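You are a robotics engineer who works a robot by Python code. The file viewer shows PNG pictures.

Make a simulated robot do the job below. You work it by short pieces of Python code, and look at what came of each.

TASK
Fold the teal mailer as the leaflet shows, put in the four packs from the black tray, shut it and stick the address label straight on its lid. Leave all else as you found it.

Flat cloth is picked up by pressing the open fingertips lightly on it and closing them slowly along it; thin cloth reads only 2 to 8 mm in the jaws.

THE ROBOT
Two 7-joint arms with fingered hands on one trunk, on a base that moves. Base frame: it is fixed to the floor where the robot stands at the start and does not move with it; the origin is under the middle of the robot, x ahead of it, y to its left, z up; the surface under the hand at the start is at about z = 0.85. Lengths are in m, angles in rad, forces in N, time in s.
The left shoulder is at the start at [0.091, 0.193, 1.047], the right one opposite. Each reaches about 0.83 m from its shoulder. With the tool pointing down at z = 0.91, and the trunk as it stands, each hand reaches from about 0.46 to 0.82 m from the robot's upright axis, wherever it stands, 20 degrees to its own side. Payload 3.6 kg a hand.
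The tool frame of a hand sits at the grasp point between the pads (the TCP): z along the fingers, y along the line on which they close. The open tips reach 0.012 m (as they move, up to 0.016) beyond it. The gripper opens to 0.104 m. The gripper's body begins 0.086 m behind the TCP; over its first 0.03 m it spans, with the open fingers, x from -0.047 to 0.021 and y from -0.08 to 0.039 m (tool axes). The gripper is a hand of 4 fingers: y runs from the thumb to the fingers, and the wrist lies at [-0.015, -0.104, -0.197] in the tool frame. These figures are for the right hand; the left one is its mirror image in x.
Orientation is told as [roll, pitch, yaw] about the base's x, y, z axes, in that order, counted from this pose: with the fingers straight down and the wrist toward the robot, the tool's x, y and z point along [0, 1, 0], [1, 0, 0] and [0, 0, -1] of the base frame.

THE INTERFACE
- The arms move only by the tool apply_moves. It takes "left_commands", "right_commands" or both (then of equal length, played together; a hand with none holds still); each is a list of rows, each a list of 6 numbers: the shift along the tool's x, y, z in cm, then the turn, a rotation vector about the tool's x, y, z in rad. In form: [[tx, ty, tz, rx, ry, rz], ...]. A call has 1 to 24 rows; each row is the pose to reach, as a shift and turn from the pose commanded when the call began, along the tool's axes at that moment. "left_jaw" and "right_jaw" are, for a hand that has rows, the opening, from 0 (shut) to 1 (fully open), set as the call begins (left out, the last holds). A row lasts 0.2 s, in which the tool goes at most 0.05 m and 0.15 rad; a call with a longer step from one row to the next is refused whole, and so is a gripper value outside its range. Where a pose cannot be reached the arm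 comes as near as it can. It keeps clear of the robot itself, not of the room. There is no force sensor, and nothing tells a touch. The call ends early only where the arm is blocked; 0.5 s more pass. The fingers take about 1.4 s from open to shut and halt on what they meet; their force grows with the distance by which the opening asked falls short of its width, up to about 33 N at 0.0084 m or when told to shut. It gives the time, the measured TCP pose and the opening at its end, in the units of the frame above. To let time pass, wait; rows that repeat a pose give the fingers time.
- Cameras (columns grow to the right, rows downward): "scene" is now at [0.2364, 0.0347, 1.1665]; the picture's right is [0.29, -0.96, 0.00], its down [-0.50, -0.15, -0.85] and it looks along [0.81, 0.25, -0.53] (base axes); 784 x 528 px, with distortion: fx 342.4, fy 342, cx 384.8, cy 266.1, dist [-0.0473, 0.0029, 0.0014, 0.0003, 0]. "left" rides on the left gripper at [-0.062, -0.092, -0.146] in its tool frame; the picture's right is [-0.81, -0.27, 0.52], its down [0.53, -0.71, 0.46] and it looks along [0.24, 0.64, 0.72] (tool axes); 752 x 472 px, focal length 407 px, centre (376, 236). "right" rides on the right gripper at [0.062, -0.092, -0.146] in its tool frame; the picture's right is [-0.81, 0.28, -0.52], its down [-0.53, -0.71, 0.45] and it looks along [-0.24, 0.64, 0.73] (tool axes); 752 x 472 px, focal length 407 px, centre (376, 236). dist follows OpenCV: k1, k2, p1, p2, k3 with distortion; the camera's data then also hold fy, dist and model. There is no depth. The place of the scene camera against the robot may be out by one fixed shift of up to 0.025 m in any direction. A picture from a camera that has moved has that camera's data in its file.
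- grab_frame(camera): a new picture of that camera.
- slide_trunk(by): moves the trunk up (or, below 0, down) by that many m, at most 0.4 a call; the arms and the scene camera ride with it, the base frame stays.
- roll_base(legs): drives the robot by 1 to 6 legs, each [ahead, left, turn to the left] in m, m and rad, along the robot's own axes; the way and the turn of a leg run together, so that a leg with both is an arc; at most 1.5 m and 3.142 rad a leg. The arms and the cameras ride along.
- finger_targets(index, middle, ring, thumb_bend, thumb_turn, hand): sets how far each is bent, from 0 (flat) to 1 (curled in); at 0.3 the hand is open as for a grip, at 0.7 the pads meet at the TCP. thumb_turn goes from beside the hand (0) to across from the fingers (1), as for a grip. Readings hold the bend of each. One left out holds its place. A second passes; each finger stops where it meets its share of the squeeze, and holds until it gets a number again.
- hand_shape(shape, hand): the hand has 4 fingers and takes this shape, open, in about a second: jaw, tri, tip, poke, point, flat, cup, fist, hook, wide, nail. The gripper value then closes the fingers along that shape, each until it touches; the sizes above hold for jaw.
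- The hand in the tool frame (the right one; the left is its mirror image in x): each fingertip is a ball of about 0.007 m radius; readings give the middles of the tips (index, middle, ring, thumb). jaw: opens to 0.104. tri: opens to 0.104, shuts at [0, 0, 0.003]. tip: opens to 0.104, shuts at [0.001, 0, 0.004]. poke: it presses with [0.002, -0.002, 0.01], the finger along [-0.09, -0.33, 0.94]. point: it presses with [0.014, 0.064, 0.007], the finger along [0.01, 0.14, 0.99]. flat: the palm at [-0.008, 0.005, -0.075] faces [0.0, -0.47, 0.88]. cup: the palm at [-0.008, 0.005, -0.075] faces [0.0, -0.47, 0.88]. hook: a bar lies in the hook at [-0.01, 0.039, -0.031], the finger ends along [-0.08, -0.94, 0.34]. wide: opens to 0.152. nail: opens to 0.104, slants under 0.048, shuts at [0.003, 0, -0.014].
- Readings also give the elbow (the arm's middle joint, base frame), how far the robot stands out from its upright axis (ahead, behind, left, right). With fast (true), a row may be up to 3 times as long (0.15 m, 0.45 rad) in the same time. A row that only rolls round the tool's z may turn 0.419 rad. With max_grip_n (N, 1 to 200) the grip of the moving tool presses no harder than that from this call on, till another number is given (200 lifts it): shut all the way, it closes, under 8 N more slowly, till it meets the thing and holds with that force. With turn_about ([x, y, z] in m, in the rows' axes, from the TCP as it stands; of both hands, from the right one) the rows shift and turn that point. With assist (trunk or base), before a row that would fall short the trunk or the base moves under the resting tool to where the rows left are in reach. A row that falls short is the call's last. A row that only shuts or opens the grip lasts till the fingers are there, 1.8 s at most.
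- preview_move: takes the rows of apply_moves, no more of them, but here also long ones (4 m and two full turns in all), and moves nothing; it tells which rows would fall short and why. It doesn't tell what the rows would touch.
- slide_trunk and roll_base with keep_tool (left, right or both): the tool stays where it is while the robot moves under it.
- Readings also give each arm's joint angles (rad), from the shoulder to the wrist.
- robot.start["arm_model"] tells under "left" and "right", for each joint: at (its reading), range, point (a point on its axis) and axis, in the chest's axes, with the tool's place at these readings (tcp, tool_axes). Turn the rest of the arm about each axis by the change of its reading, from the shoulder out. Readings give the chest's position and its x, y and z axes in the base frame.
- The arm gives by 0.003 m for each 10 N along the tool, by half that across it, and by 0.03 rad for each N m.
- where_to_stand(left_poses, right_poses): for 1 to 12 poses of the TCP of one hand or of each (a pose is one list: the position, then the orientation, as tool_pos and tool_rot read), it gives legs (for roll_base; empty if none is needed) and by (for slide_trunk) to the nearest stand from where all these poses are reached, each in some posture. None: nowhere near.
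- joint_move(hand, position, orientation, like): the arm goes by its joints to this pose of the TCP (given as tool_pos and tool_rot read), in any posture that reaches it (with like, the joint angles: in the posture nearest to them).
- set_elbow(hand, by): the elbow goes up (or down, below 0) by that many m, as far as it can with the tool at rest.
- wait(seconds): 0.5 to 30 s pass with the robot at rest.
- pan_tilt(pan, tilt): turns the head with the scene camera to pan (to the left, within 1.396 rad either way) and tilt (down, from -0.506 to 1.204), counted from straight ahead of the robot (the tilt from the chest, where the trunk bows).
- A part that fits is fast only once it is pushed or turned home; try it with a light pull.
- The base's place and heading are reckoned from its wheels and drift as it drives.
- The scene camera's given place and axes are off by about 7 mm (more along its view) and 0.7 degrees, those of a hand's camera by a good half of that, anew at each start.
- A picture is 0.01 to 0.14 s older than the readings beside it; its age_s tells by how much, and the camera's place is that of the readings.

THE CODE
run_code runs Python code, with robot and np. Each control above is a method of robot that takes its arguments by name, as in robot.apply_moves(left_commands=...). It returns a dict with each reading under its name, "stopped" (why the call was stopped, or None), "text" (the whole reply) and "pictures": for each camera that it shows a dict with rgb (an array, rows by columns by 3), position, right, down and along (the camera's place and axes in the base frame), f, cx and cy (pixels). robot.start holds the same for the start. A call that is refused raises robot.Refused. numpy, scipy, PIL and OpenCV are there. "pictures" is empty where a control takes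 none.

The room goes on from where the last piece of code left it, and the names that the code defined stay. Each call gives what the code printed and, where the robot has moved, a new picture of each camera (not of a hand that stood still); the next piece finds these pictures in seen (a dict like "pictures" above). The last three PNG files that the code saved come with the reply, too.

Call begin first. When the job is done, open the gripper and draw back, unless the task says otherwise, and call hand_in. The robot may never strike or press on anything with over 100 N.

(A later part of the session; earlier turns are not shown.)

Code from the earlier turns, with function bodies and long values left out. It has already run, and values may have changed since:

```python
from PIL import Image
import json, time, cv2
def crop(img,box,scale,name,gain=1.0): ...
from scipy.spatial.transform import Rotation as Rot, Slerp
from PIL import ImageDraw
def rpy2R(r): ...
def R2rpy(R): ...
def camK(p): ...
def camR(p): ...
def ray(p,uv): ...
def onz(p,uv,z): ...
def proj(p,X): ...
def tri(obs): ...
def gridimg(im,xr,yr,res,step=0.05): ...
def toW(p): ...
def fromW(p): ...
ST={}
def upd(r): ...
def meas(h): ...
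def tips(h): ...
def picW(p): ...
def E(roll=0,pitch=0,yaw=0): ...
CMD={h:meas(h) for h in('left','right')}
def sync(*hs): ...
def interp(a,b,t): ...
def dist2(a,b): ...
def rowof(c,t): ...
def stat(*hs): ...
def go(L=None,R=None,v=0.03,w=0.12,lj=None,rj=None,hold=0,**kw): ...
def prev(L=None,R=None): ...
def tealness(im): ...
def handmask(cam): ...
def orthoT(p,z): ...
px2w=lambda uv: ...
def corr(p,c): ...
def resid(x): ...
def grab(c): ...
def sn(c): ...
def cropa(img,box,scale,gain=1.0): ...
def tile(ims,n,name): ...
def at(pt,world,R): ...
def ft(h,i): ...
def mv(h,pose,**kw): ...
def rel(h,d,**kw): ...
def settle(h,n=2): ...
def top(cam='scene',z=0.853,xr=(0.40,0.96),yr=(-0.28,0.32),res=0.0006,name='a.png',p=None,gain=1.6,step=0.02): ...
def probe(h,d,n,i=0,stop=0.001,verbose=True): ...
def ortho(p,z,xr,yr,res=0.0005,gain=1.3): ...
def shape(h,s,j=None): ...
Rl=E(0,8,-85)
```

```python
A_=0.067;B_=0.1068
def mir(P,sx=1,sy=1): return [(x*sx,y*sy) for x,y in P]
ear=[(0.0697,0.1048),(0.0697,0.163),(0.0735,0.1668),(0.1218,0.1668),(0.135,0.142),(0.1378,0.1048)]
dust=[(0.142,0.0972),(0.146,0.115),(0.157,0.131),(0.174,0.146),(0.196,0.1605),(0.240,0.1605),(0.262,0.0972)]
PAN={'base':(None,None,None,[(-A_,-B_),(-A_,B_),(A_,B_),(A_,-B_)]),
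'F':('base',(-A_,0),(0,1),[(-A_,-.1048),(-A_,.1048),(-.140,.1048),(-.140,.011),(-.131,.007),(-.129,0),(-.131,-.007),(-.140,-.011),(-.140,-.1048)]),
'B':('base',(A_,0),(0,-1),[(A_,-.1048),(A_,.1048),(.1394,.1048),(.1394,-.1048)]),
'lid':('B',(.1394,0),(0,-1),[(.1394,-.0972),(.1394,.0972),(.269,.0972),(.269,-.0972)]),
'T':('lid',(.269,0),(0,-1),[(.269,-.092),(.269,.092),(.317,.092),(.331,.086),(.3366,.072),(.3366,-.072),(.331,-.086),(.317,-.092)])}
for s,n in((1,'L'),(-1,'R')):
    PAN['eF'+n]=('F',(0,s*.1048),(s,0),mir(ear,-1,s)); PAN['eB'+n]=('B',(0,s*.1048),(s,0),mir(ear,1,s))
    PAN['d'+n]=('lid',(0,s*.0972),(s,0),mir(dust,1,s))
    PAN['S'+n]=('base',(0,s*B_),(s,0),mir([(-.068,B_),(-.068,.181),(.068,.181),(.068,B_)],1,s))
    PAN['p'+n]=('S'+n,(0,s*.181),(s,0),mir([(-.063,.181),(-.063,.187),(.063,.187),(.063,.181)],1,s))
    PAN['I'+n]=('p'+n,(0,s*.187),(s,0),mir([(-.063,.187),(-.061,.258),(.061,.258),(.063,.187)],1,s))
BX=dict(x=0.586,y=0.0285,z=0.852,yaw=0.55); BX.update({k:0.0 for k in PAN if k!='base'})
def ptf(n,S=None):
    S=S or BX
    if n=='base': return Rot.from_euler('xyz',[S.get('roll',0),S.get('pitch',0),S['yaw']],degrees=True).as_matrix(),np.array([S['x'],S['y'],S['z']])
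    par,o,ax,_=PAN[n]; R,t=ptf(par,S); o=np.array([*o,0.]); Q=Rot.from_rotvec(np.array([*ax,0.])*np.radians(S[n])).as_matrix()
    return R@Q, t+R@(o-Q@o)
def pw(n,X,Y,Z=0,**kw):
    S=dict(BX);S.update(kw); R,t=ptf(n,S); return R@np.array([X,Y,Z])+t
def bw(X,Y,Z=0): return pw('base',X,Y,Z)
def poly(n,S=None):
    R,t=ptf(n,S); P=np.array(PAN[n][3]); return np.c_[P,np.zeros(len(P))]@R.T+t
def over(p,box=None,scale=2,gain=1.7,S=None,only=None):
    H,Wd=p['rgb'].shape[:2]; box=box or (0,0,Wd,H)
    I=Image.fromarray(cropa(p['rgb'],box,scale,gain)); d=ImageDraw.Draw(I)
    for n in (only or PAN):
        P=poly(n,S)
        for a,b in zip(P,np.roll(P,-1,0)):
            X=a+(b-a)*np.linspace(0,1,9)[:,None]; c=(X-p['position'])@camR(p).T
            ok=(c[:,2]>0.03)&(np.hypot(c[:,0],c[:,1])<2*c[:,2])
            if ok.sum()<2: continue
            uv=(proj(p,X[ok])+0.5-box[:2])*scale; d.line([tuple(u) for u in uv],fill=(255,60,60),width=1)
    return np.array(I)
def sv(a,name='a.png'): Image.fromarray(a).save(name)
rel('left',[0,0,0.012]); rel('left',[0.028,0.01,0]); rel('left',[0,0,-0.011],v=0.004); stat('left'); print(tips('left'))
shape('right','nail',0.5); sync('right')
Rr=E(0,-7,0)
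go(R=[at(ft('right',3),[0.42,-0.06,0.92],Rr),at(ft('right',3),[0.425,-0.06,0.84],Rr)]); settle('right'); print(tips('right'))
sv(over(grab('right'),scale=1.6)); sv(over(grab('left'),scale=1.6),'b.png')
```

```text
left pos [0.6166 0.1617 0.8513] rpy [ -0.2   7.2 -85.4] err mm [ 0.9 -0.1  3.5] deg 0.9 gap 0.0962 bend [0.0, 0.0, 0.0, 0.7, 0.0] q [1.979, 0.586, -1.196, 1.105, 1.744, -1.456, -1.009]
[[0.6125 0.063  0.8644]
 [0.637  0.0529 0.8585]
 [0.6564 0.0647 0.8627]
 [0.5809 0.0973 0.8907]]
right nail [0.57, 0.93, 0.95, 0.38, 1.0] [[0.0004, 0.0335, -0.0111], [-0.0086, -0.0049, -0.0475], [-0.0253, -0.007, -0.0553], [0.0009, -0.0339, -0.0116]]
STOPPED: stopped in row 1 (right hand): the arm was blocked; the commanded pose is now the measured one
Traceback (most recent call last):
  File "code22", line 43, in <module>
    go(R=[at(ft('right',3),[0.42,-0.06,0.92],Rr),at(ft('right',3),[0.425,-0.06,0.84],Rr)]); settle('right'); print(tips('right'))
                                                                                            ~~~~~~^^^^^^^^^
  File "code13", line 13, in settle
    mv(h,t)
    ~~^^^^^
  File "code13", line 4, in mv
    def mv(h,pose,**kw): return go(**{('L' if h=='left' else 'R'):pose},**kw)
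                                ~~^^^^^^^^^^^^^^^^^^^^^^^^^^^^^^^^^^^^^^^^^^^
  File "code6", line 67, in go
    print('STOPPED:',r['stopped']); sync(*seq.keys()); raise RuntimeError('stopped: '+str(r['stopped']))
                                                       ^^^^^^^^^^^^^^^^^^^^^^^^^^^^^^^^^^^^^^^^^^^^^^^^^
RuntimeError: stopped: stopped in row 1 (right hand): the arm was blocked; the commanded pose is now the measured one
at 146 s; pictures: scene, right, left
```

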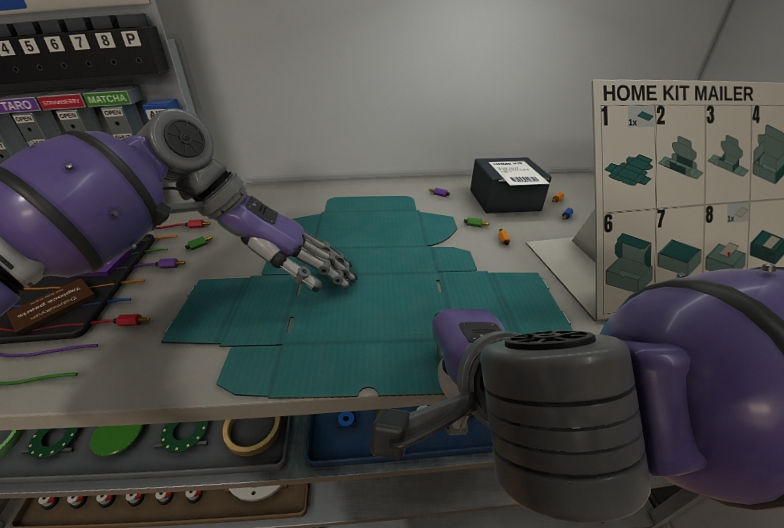

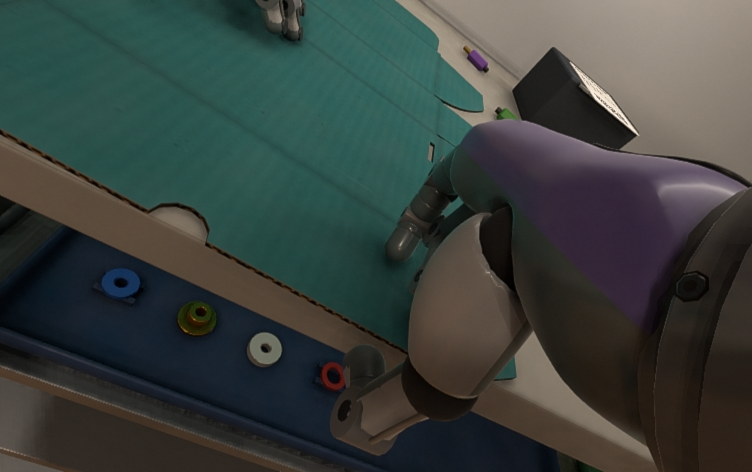

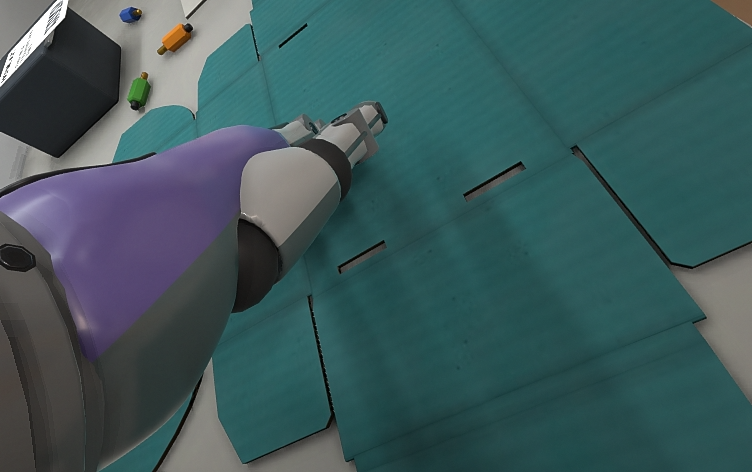

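```python
rel('right',[0,0,0.03]); stat()
def edge_x(y): return 0.4425-(y-0.05)*0.09
_go0=go
def go(L=None,R=None,zmin=0.8525,**kw):
    for h,x in(('left',L),('right',R)):
        if x is None: continue
        cur=CMD[h]
        for a in ([x] if isinstance(x,tuple) else x):
            nxt=(np.array(a[0],float) if a[0] is not None else cur[0], a[1] if a[1] is not None else cur[1])
            for t in (0.25,0.5,0.75,1):
                q=interp(cur,nxt,t); T=q[0]+np.array(ST[h+'_fingertips'])@q[1].T; T0=cur[0]+np.array(ST[h+'_fingertips'])@cur[1].T
                for i,tp in enumerate(T):
                    if tp[0]>edge_x(tp[1])-0.006 and tp[2]<zmin and tp[2]<T0[i][2]-1e-4: raise RuntimeError('guard: %s tip %d at %s'%(h,i,tp))
            cur=nxt
    return _go0(L=L,R=R,**kw)
def fing(h,**kw):
    upd(robot.finger_targets(hand=h,**kw)); upd(robot.wait(seconds=0.6)); print(h,ST[h+'_bend'],ST[h+'_fingertips'])
fing('right',index=0.0,middle=0.0,ring=0.0)
print(tips('right'))
sv(over(grab('scene'),(150,170,620,420),scale=3))
```

```text
left pos [0.6175 0.1597 0.8516] rpy [  0.2   6.5 -85.1] err mm [ 1.9 -2.1  3.8] deg 1.5 gap 0.0962 bend [0.0, 0.0, 0.0, 0.7, 0.0] q [1.981, 0.593, -1.187, 1.117, 1.749, -1.45, -1.004]
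right pos [ 0.4638 -0.06    0.8701] rpy [ 0.4 -8.  -0.2] err mm [-1.2 -1.5 -7.7] deg 1.8 gap 0.0505 bend [0.58, 0.93, 0.95, 0.38, 1.0] q [2.103, 0.686, -1.536, 2.4, 0.738, -1.688, 1.653]
right [0.12, 0.4, 0.5, 0.38, 1.0] [[0.0104, 0.0851, -0.0173], [-0.0098, 0.0494, -0.0048], [-0.0293, 0.0379, -0.0124], [-0.0001, -0.0328, -0.0124]]
[[ 0.5463 -0.0499  0.901 ]
 [ 0.5127 -0.0699  0.8835]
 [ 0.5002 -0.0894  0.8893]
 [ 0.4302 -0.0599  0.8797]]
at 149 s; pictures: scene, right, a.png
```

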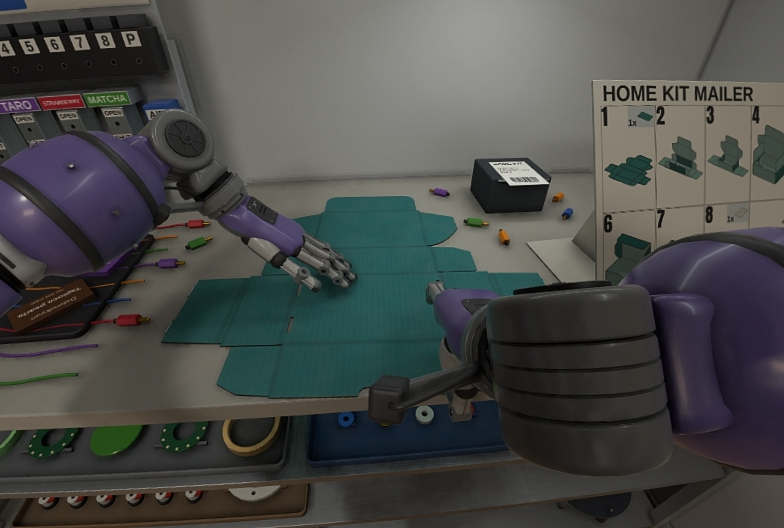

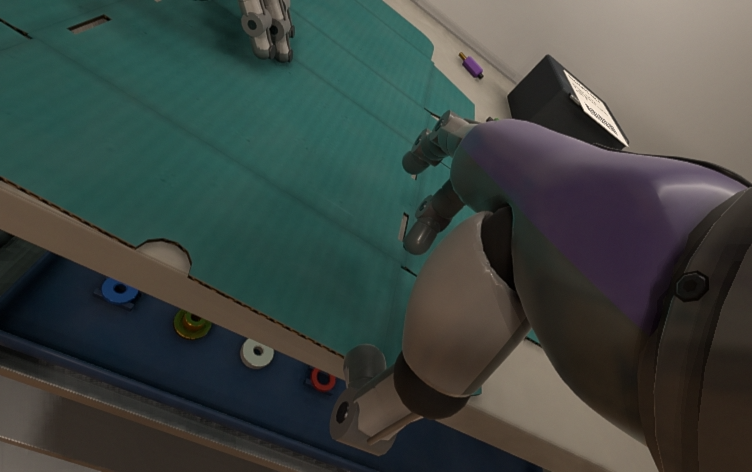

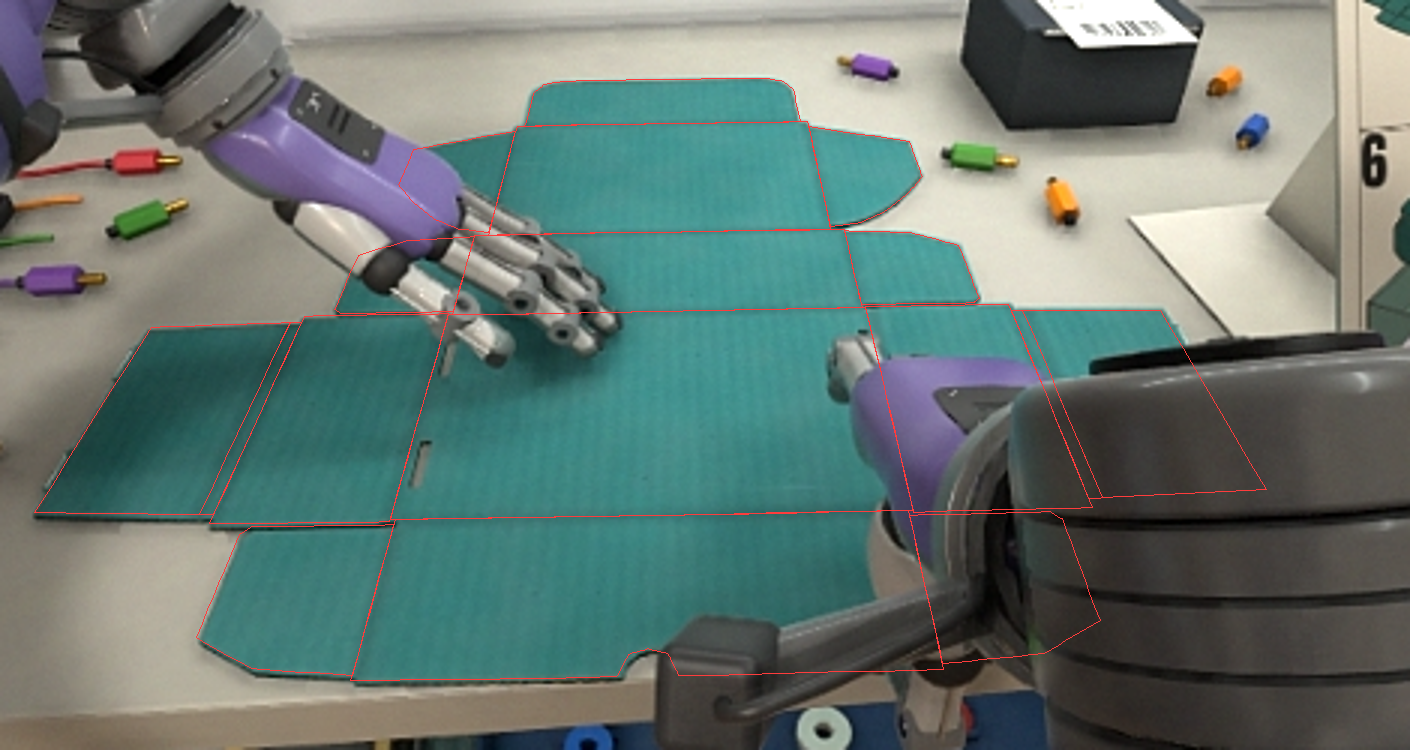

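```python
def fing(h,tmax=5,**kw):
    upd(robot.finger_targets(hand=h,**kw)); last=None
    for i in range(tmax*2):
        b=np.array(ST[h+'_bend'])
        if last is not None and np.abs(b-last).max()<0.015: break
        last=b; upd(robot.wait(seconds=0.5))
    print(h,ST[h+'_bend'],ST[h+'_fingertips'])
fing('right',index=0.0,middle=0.0,ring=0.0)
sync('right'); Rr=E(0,-10,0)
go(R=at(ft('right',3),[0.428,-0.06,0.87],Rr)); settle('right')
go(R=at(ft('right',3),[0.428,-0.06,0.840],Rr),v=0.01); print(tips('right')); stat('right')
go(R=at(ft('right',3),[0.4405,-0.06,0.840],Rr),v=0.005); print(tips('right')); stat('right')
go(R=at(ft('right',3),[0.4405,-0.06,0.862],Rr),v=0.005); print(tips('right')); stat('right')
```

```text
right [0.0, 0.0, 0.0, 0.38, 1.0] [[0.0119, 0.0966, -0.0239], [-0.0112, 0.1069, -0.0201], [-0.0327, 0.0975, -0.0241], [-0.0001, -0.0328, -0.0124]]
[[ 0.5544 -0.0479  0.8735]
 [ 0.5649 -0.0705  0.8701]
 [ 0.5553 -0.0925  0.8739]
 [ 0.429  -0.06    0.8394]]
right pos [ 0.4635 -0.0599  0.833 ] rpy [  0.  -10.1   0.1] err mm [ 1.1  0.  -0.5] deg 0.2 gap 0.1151 bend [0.0, 0.0, 0.0, 0.38, 1.0] q [2.012, 0.679, -1.639, 2.402, 0.546, -1.67, 1.691]
[[ 0.5671 -0.0483  0.8743]
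 [ 0.5776 -0.0709  0.8709]
 [ 0.5679 -0.0929  0.8747]
 [ 0.4418 -0.0602  0.8402]]
right pos [ 0.4762 -0.0601  0.8338] rpy [  0.  -10.1  -0.1] err mm [ 1.3 -0.2  0.3] deg 0.2 gap 0.1151 bend [0.0, 0.0, 0.0, 0.38, 1.0] q [2.051, 0.679, -1.646, 2.365, 0.572, -1.632, 1.679]
[[ 0.5658 -0.0476  0.8953]
 [ 0.5763 -0.0702  0.8919]
 [ 0.5667 -0.0922  0.8958]
 [ 0.4405 -0.0598  0.8612]]
right pos [ 0.475  -0.0597  0.8548] rpy [ -0.1 -10.1   0.1] err mm [-0.   0.2 -0.7] deg 0.2 gap 0.1152 bend [0.0, 0.0, 0.0, 0.38, 1.0] q [2.084, 0.682, -1.595, 2.377, 0.642, -1.658, 1.658]
at 158 s; pictures: scene, right
```

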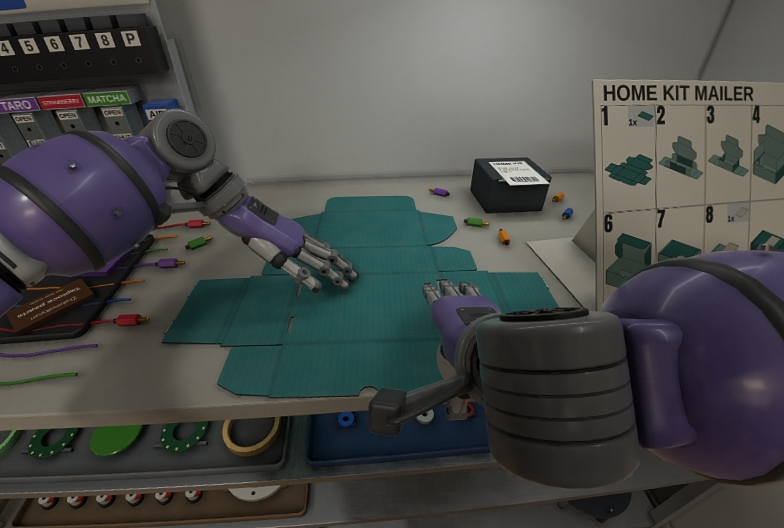

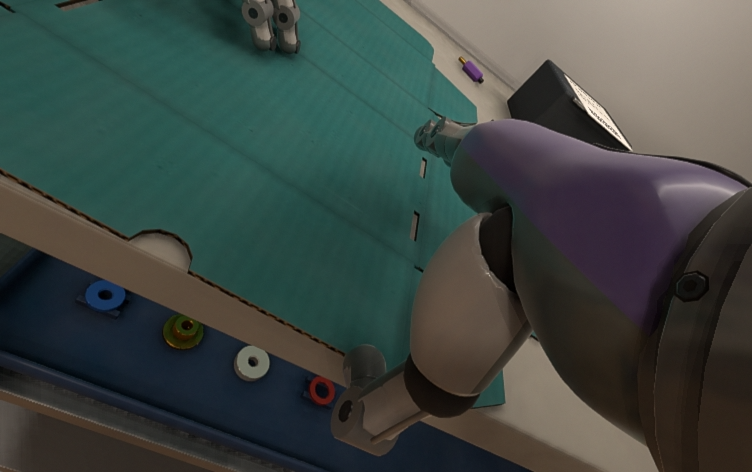

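```python
go(R=[at(ft('right',3),[0.43,-0.066,0.862],Rr),at(ft('right',3),[0.43,-0.066,0.838],Rr),at(ft('right',3),[0.441,-0.066,0.838],Rr)],v=0.01)
f0=ft('right',3)
for k in range(8):
    rel('right',[0.0012,0,0]); e=meas('right')[0]-CMD['right'][0]; df=ft('right',3)-f0
    print(tips('right')[3],(e*1000).round(1),(df*1000).round(1))
    if e[0]<-0.0012 or np.linalg.norm(df)>0.0009: break
p=grab('right'); crop(p['rgb'],(240,290,470,472),3,'a.png',2.0)
```

```text
[ 0.4434 -0.0663  0.8372] [ 1.2 -0.2 -0.7] [0. 0. 0.]
[ 0.4449 -0.0661  0.8372] [ 1.5 -0.1 -0.7] [0. 0. 0.]
[ 0.4462 -0.0674  0.8368] [ 1.6 -1.3 -1.1] [0. 0. 0.]
[ 0.4482 -0.0659  0.8383] [2.4 0.2 0.4] [0. 0. 0.]
[ 0.4461 -0.0667  0.8373] [-0.1 -1.  -1.2] [ 0.4 -0.6 -0.7]
at 163 s; pictures: scene, right, a.png
```

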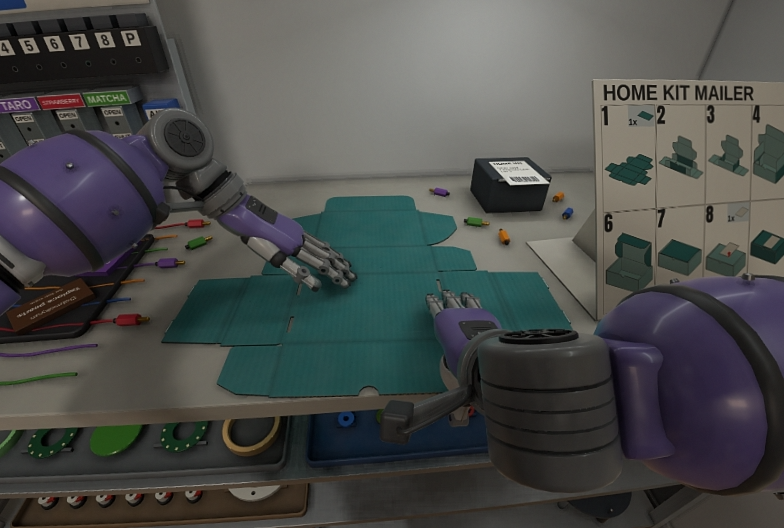

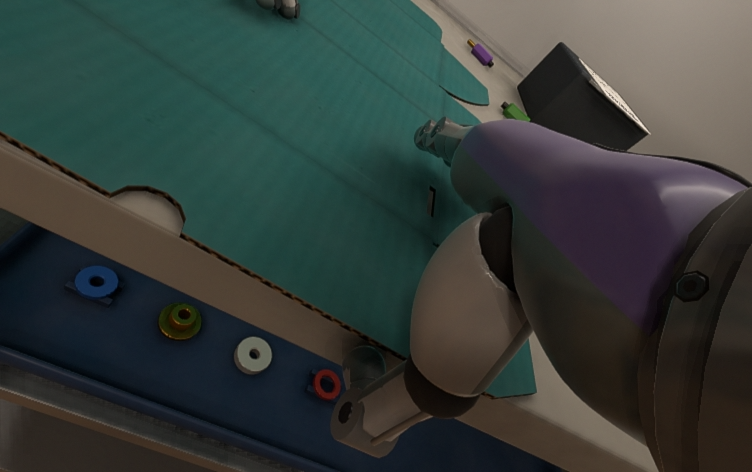

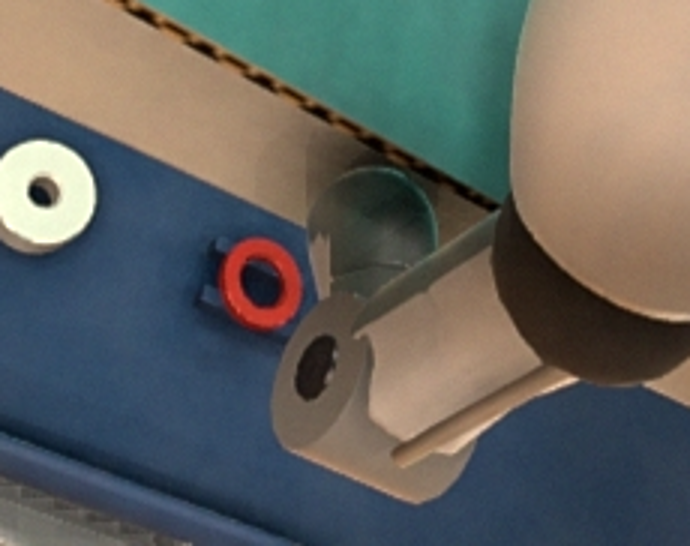

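```python
rel('right',[-0.0005,0,0.024],v=0.004); print(tips('right')[3])
p=grab('right'); crop(p['rgb'],(140,220,470,472),3,'a.png',2.0)
```

```text
[ 0.4462 -0.066   0.8606]
at 165 s; pictures: scene, right, a.png
```

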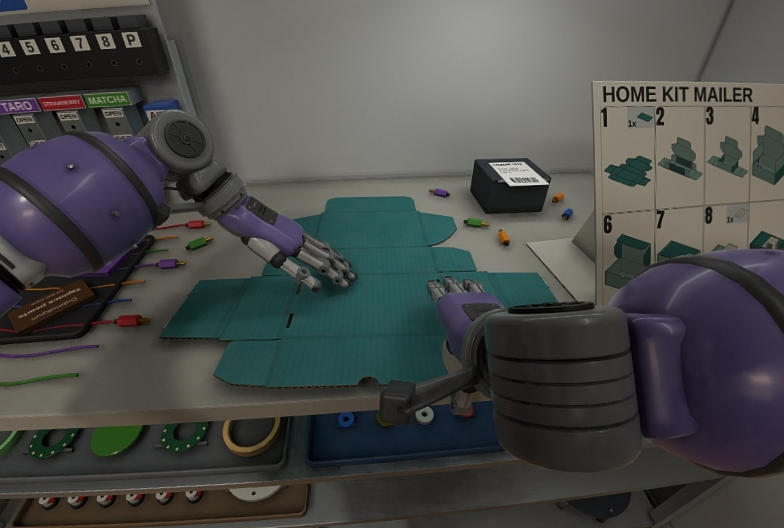

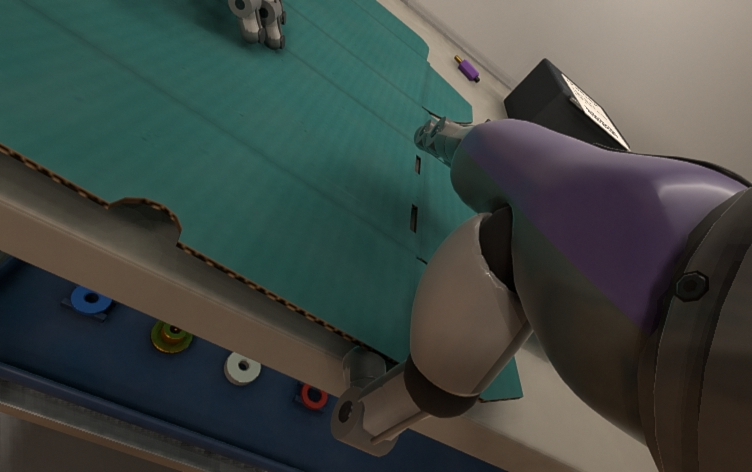

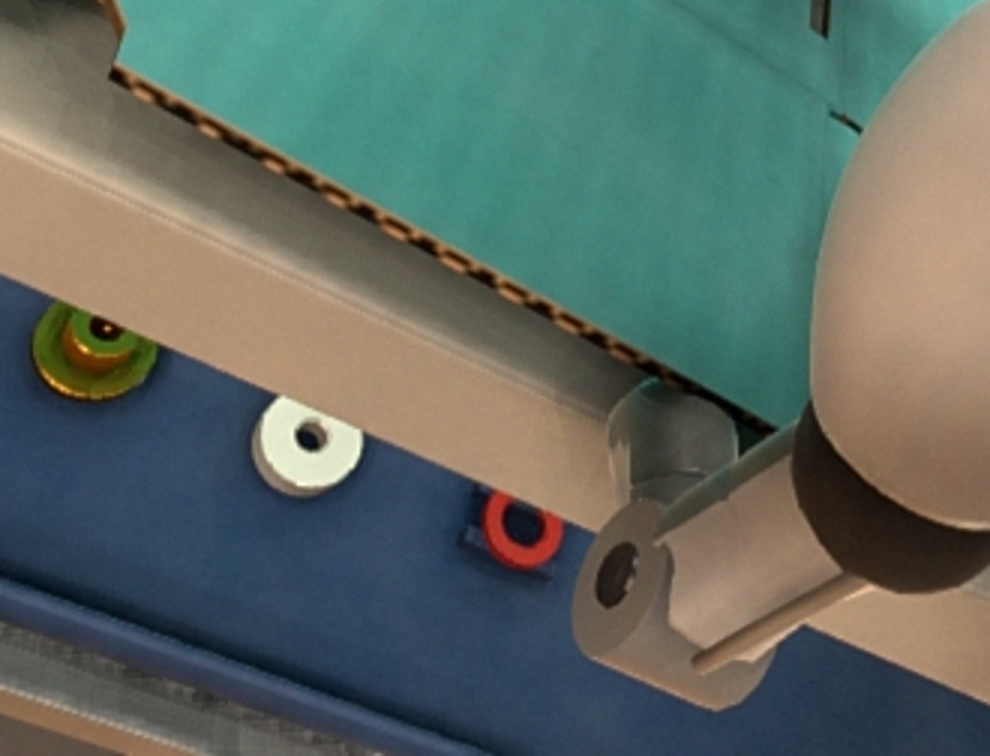

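```python
rel('right',[0.013,0,0.001],v=0.004)
rel('left',[0,0,0.06]); shape('left','poke'); sync('left')
Rl=E(0,-5,-85)
go(L=at(ft('left',0),[0.595,0.06,0.90],Rl)); settle('left'); print(tips('left'))
go(L=at(ft('left',0),[0.595,0.06,0.866],Rl),v=0.008)
probe('left',[0,0,-0.002],5,i=0,stop=0.004); stat('left')
```

```text
left poke [0.71, 0.93, 0.95, 1.0, 1.0] [[-0.0031, 0.0013, 0.003], [0.0089, -0.0029, -0.0465], [0.0256, -0.0079, -0.0547], [-0.0063, -0.0035, -0.0418]]
[[0.5945 0.0607 0.8993]
 [0.6063 0.0701 0.9494]
 [0.6217 0.0775 0.956 ]
 [0.5905 0.0692 0.9435]]
0 tip [0.5965 0.059  0.8649] defl [ 1.6 -0.2 -0.3] arm [-0.1 -1.4  0.6]
1 tip [0.5963 0.0604 0.8646] defl [ 1.6 -1.8 -0.5] arm [-0.2 -1.6  2.2]
2 tip [0.5955 0.0612 0.863 ] defl [ 1.6 -1.8 -0.5] arm [-0.9 -0.7  2.6]
3 tip [0.5961 0.0611 0.8638] defl [ 1.6 -1.8 -0.5] arm [-0.4 -0.8  5.4]
4 tip [0.5964 0.0615 0.8603] defl [ 1.6 -1.8 -0.5] arm [-0.1 -0.4  3.9]
left pos [0.5979 0.0614 0.8628] rpy [  0.2  -5.4 -84.9] err mm [-0.1 -0.4  3.9] deg 0.5 gap 0.0 bend [0.71, 0.93, 0.95, 1.0, 1.0] q [1.895, 0.543, -1.101, 1.29, 1.784, -1.288, -0.845]
at 175 s; pictures: scene, right, left
```

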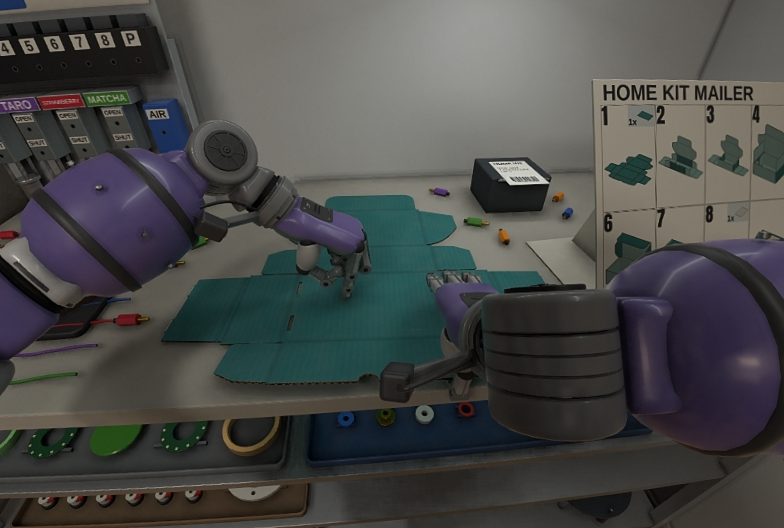

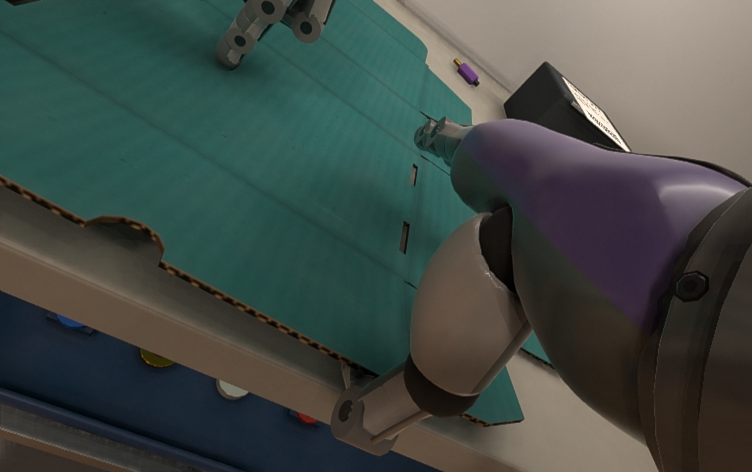

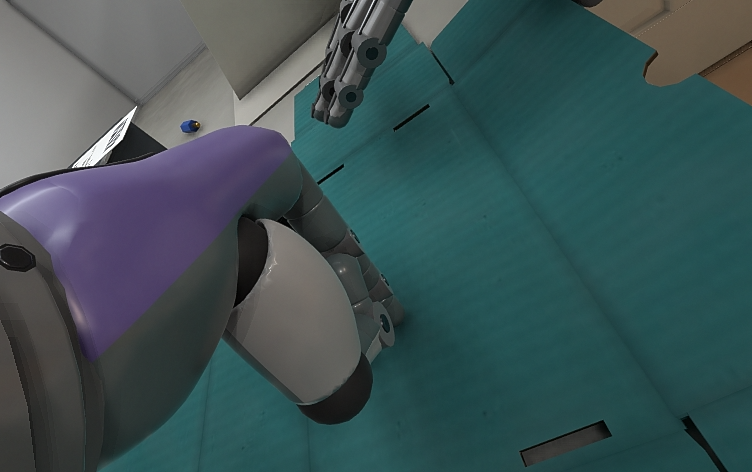

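```python
rel('left',[0,0,-0.002]); print('L',tips('left')[0],(meas('left')[0]-CMD['left'][0])*1000)
def Fpt(th,r=0.060,Y=-0.093,off=0.008): return pw('F',-A_-r,Y,-off,F=th)
print(Fpt(16),tips('right')[3])
tp=ft('right',3).copy()
for th in (25,35,45):
    go(R=at(tp,Fpt(th),Rr),v=0.005)
    print(th,'R',tips('right')[3],((meas('right')[0]-CMD['right'][0])*1000).round(1),ft('right',3),'L',tips('left')[0],((meas('left')[0]-CMD['left'][0])*1000).round(1))
BX['F']=45
sv(over(grab('scene'),(150,170,620,420),scale=3))
```

```text
L [0.5949 0.0607 0.8599] [-1.3236 -1.8921  6.4247]
[ 0.46   -0.0657  0.8608] [ 0.4609 -0.0671  0.8632]
25 R [ 0.4626 -0.0644  0.8675] [ 0.6  0.8 -2. ] [ 0.001  -0.0331 -0.0134] L [0.595  0.0609 0.86  ] [-1.2 -1.6  6.5]
35 R [ 0.4654 -0.0674  0.8769] [ 0.7 -0.7 -2. ] [-0.0005 -0.0345 -0.0132] L [0.5952 0.0601 0.8605] [-0.9 -1.6  6.9]
45 R [ 0.4704 -0.0661  0.8863] [ 0.1  0.5 -1.5] [-0.0005 -0.0345 -0.0132] L [0.5964 0.0586 0.8611] [ 1.  -1.3  7.1]
at 179 s; pictures: scene, right, a.png
```

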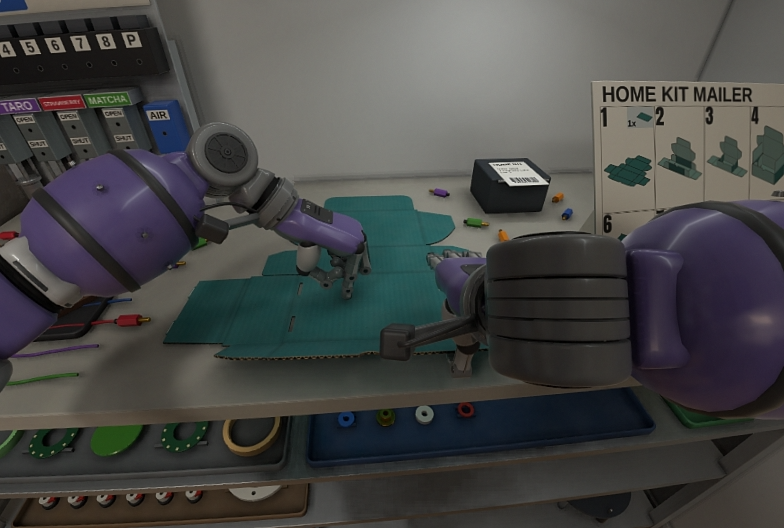

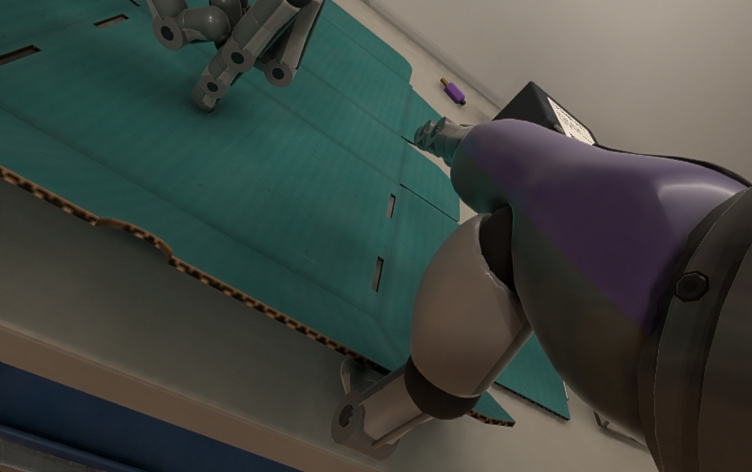

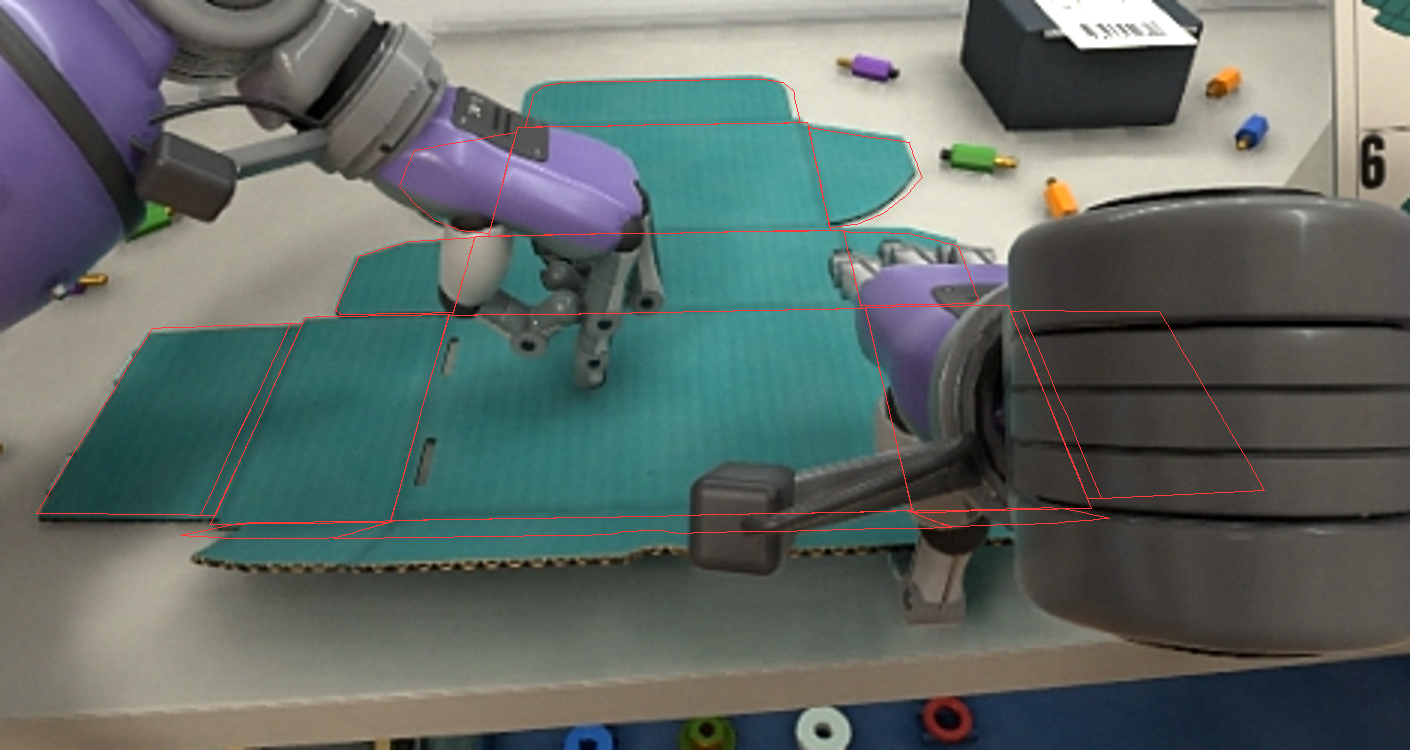

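```python
BX.update(x=0.5865,y=0.0285,yaw=1.3)
for th in (60,75,90):
    go(R=at(tp,Fpt(th),Rr),v=0.005)
    print(th,'R',tips('right')[3],((meas('right')[0]-CMD['right'][0])*1000).round(1),ft('right',3),'L',tips('left')[0],((meas('left')[0]-CMD['left'][0])*1000).round(1))
BX['F']=90
a1=over(grab('scene'),(150,170,620,420),scale=2.2); l1=grab('left')
go(R=[at(tp,Fpt(th),Rr) for th in (75,60,45,35)],v=0.008)
BX['F']=60
a2=over(grab('scene'),(150,170,620,420),scale=2.2); l2=grab('left')
sv(np.vstack([a1,a2]))
```

```text
60 R [ 0.4833 -0.0663  0.8984] [ 0.1  1.6 -0.6] [-0.0005 -0.0345 -0.0132] L [0.5978 0.0599 0.8594] [ 1.7 -0.1  6.2]
75 R [ 0.494  -0.0686  0.9053] [-1.  -1.4 -1.6] [-0.0002 -0.0364 -0.0135] L [0.5984 0.0588 0.8591] [1.9 0.1 6.2]
90 R [ 0.5094 -0.0663  0.911 ] [-0.9  0.6 -0. ] [-0.0002 -0.0364 -0.0135] L [0.5984 0.0588 0.8594] [1.9 0.1 6.5]
at 185 s; pictures: scene, right, a.png
```

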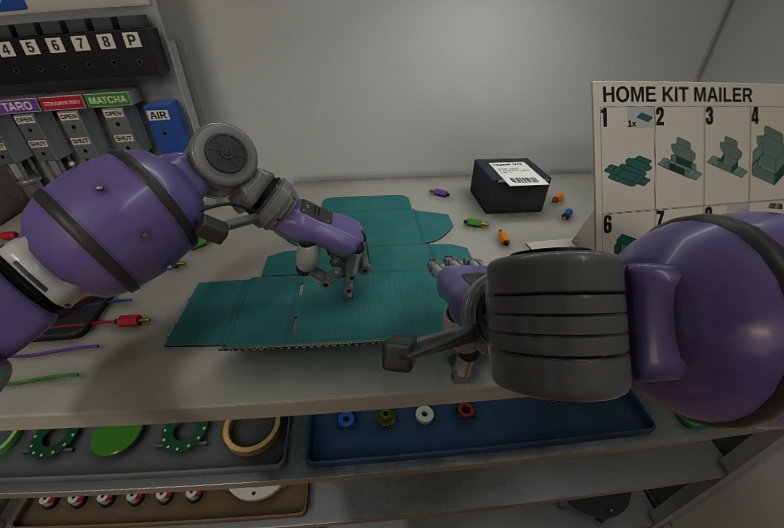

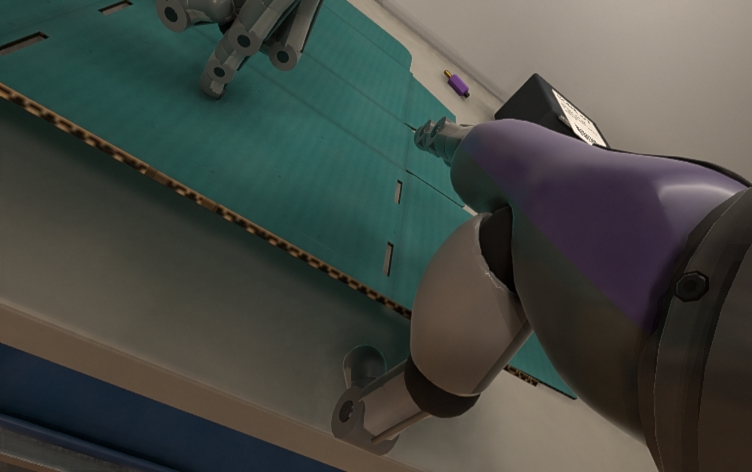

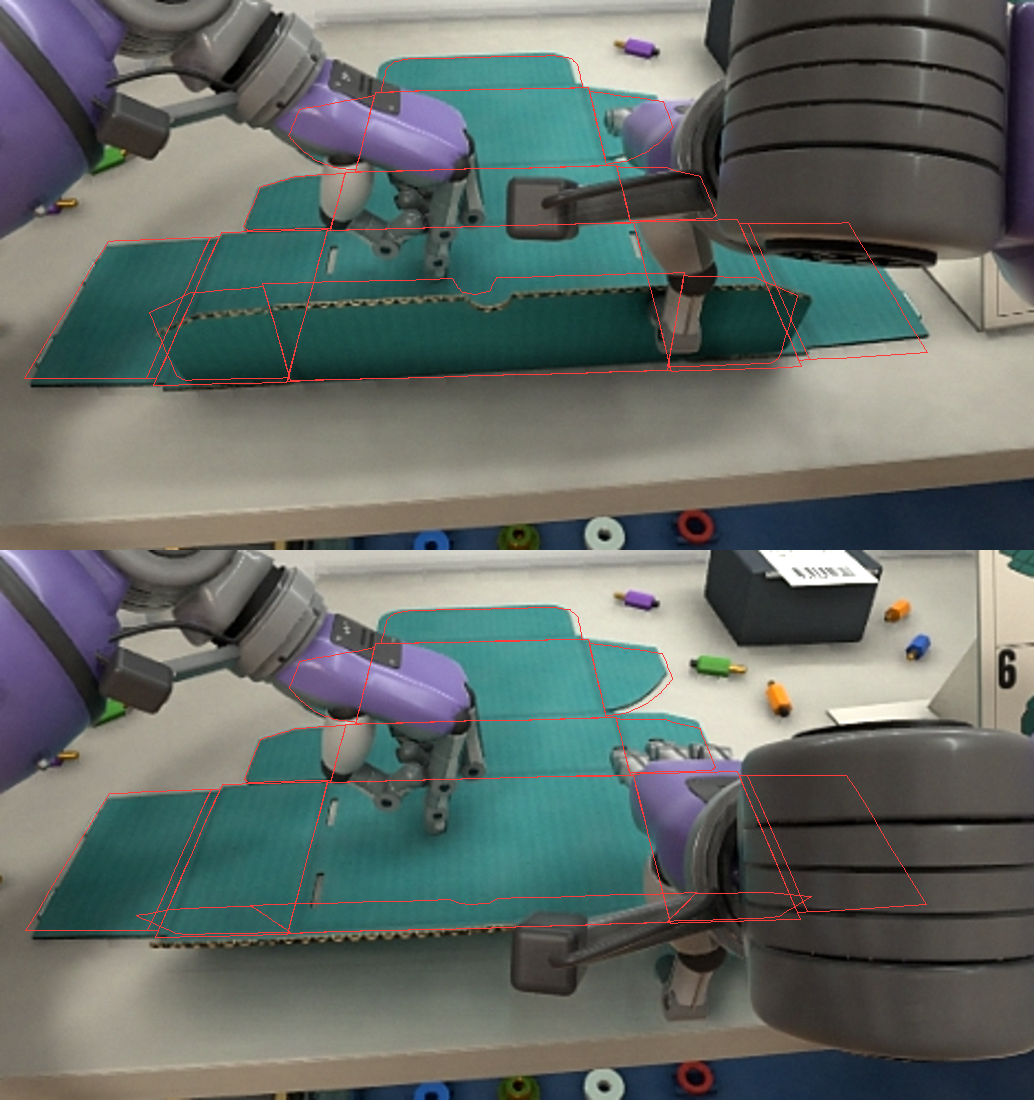

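```python
def ang(p,n,XY,uv,key=None,rng=(-30,200)):
    key=key or n; ths=np.arange(rng[0],rng[1],0.5)
    e=[np.linalg.norm(proj(p,pw(n,*XY,**{key:t}))[0]-uv) for t in ths]; i=int(np.argmin(e)); return ths[i],round(e[i],1)
BX.update(x=0.5868,y=0.029,yaw=2.0)
go(R=[at(tp,Fpt(th),Rr) for th in (50,70,90)],v=0.008)
for th in (105,120,132):
    go(R=at(tp,Fpt(th),Rr),v=0.005)
    print(th,'R',tips('right')[3],((meas('right')[0]-CMD['right'][0])*1000).round(1),ft('right',3),'L',tips('left')[0],((meas('left')[0]-CMD['left'][0])*1000).round(1))
BX['F']=125
upd(robot.wait(seconds=1.5))
a1=over(grab('scene'),(150,170,620,420),scale=2.2); l1=grab('left')
go(R=[at(tp,Fpt(th),Rr) for th in (110,90,70,55)],v=0.008)
BX['F']=85
a2=over(grab('scene'),(150,170,620,420),scale=2.2); l2=grab('left')
sv(np.vstack([a1,a2]))
```

```text
105 R [ 0.526  -0.0665  0.9116] [-1.3  0.   0.8] [ 0.     -0.0367 -0.0132] L [0.5984 0.0585 0.8592] [ 1.8 -0.2  6.2]
120 R [ 0.5419 -0.0639  0.9076] [-0.9  1.   1.2] [ 0.0011 -0.0365 -0.0128] L [0.5984 0.0586 0.8591] [ 1.8 -0.1  6.2]
132 R [ 0.5547 -0.0641  0.9014] [0.7 0.2 1. ] [ 0.0011 -0.0365 -0.0128] L [0.5984 0.0585 0.859 ] [ 1.8 -0.2  6.1]
at 194 s; pictures: scene, right, a.png
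```

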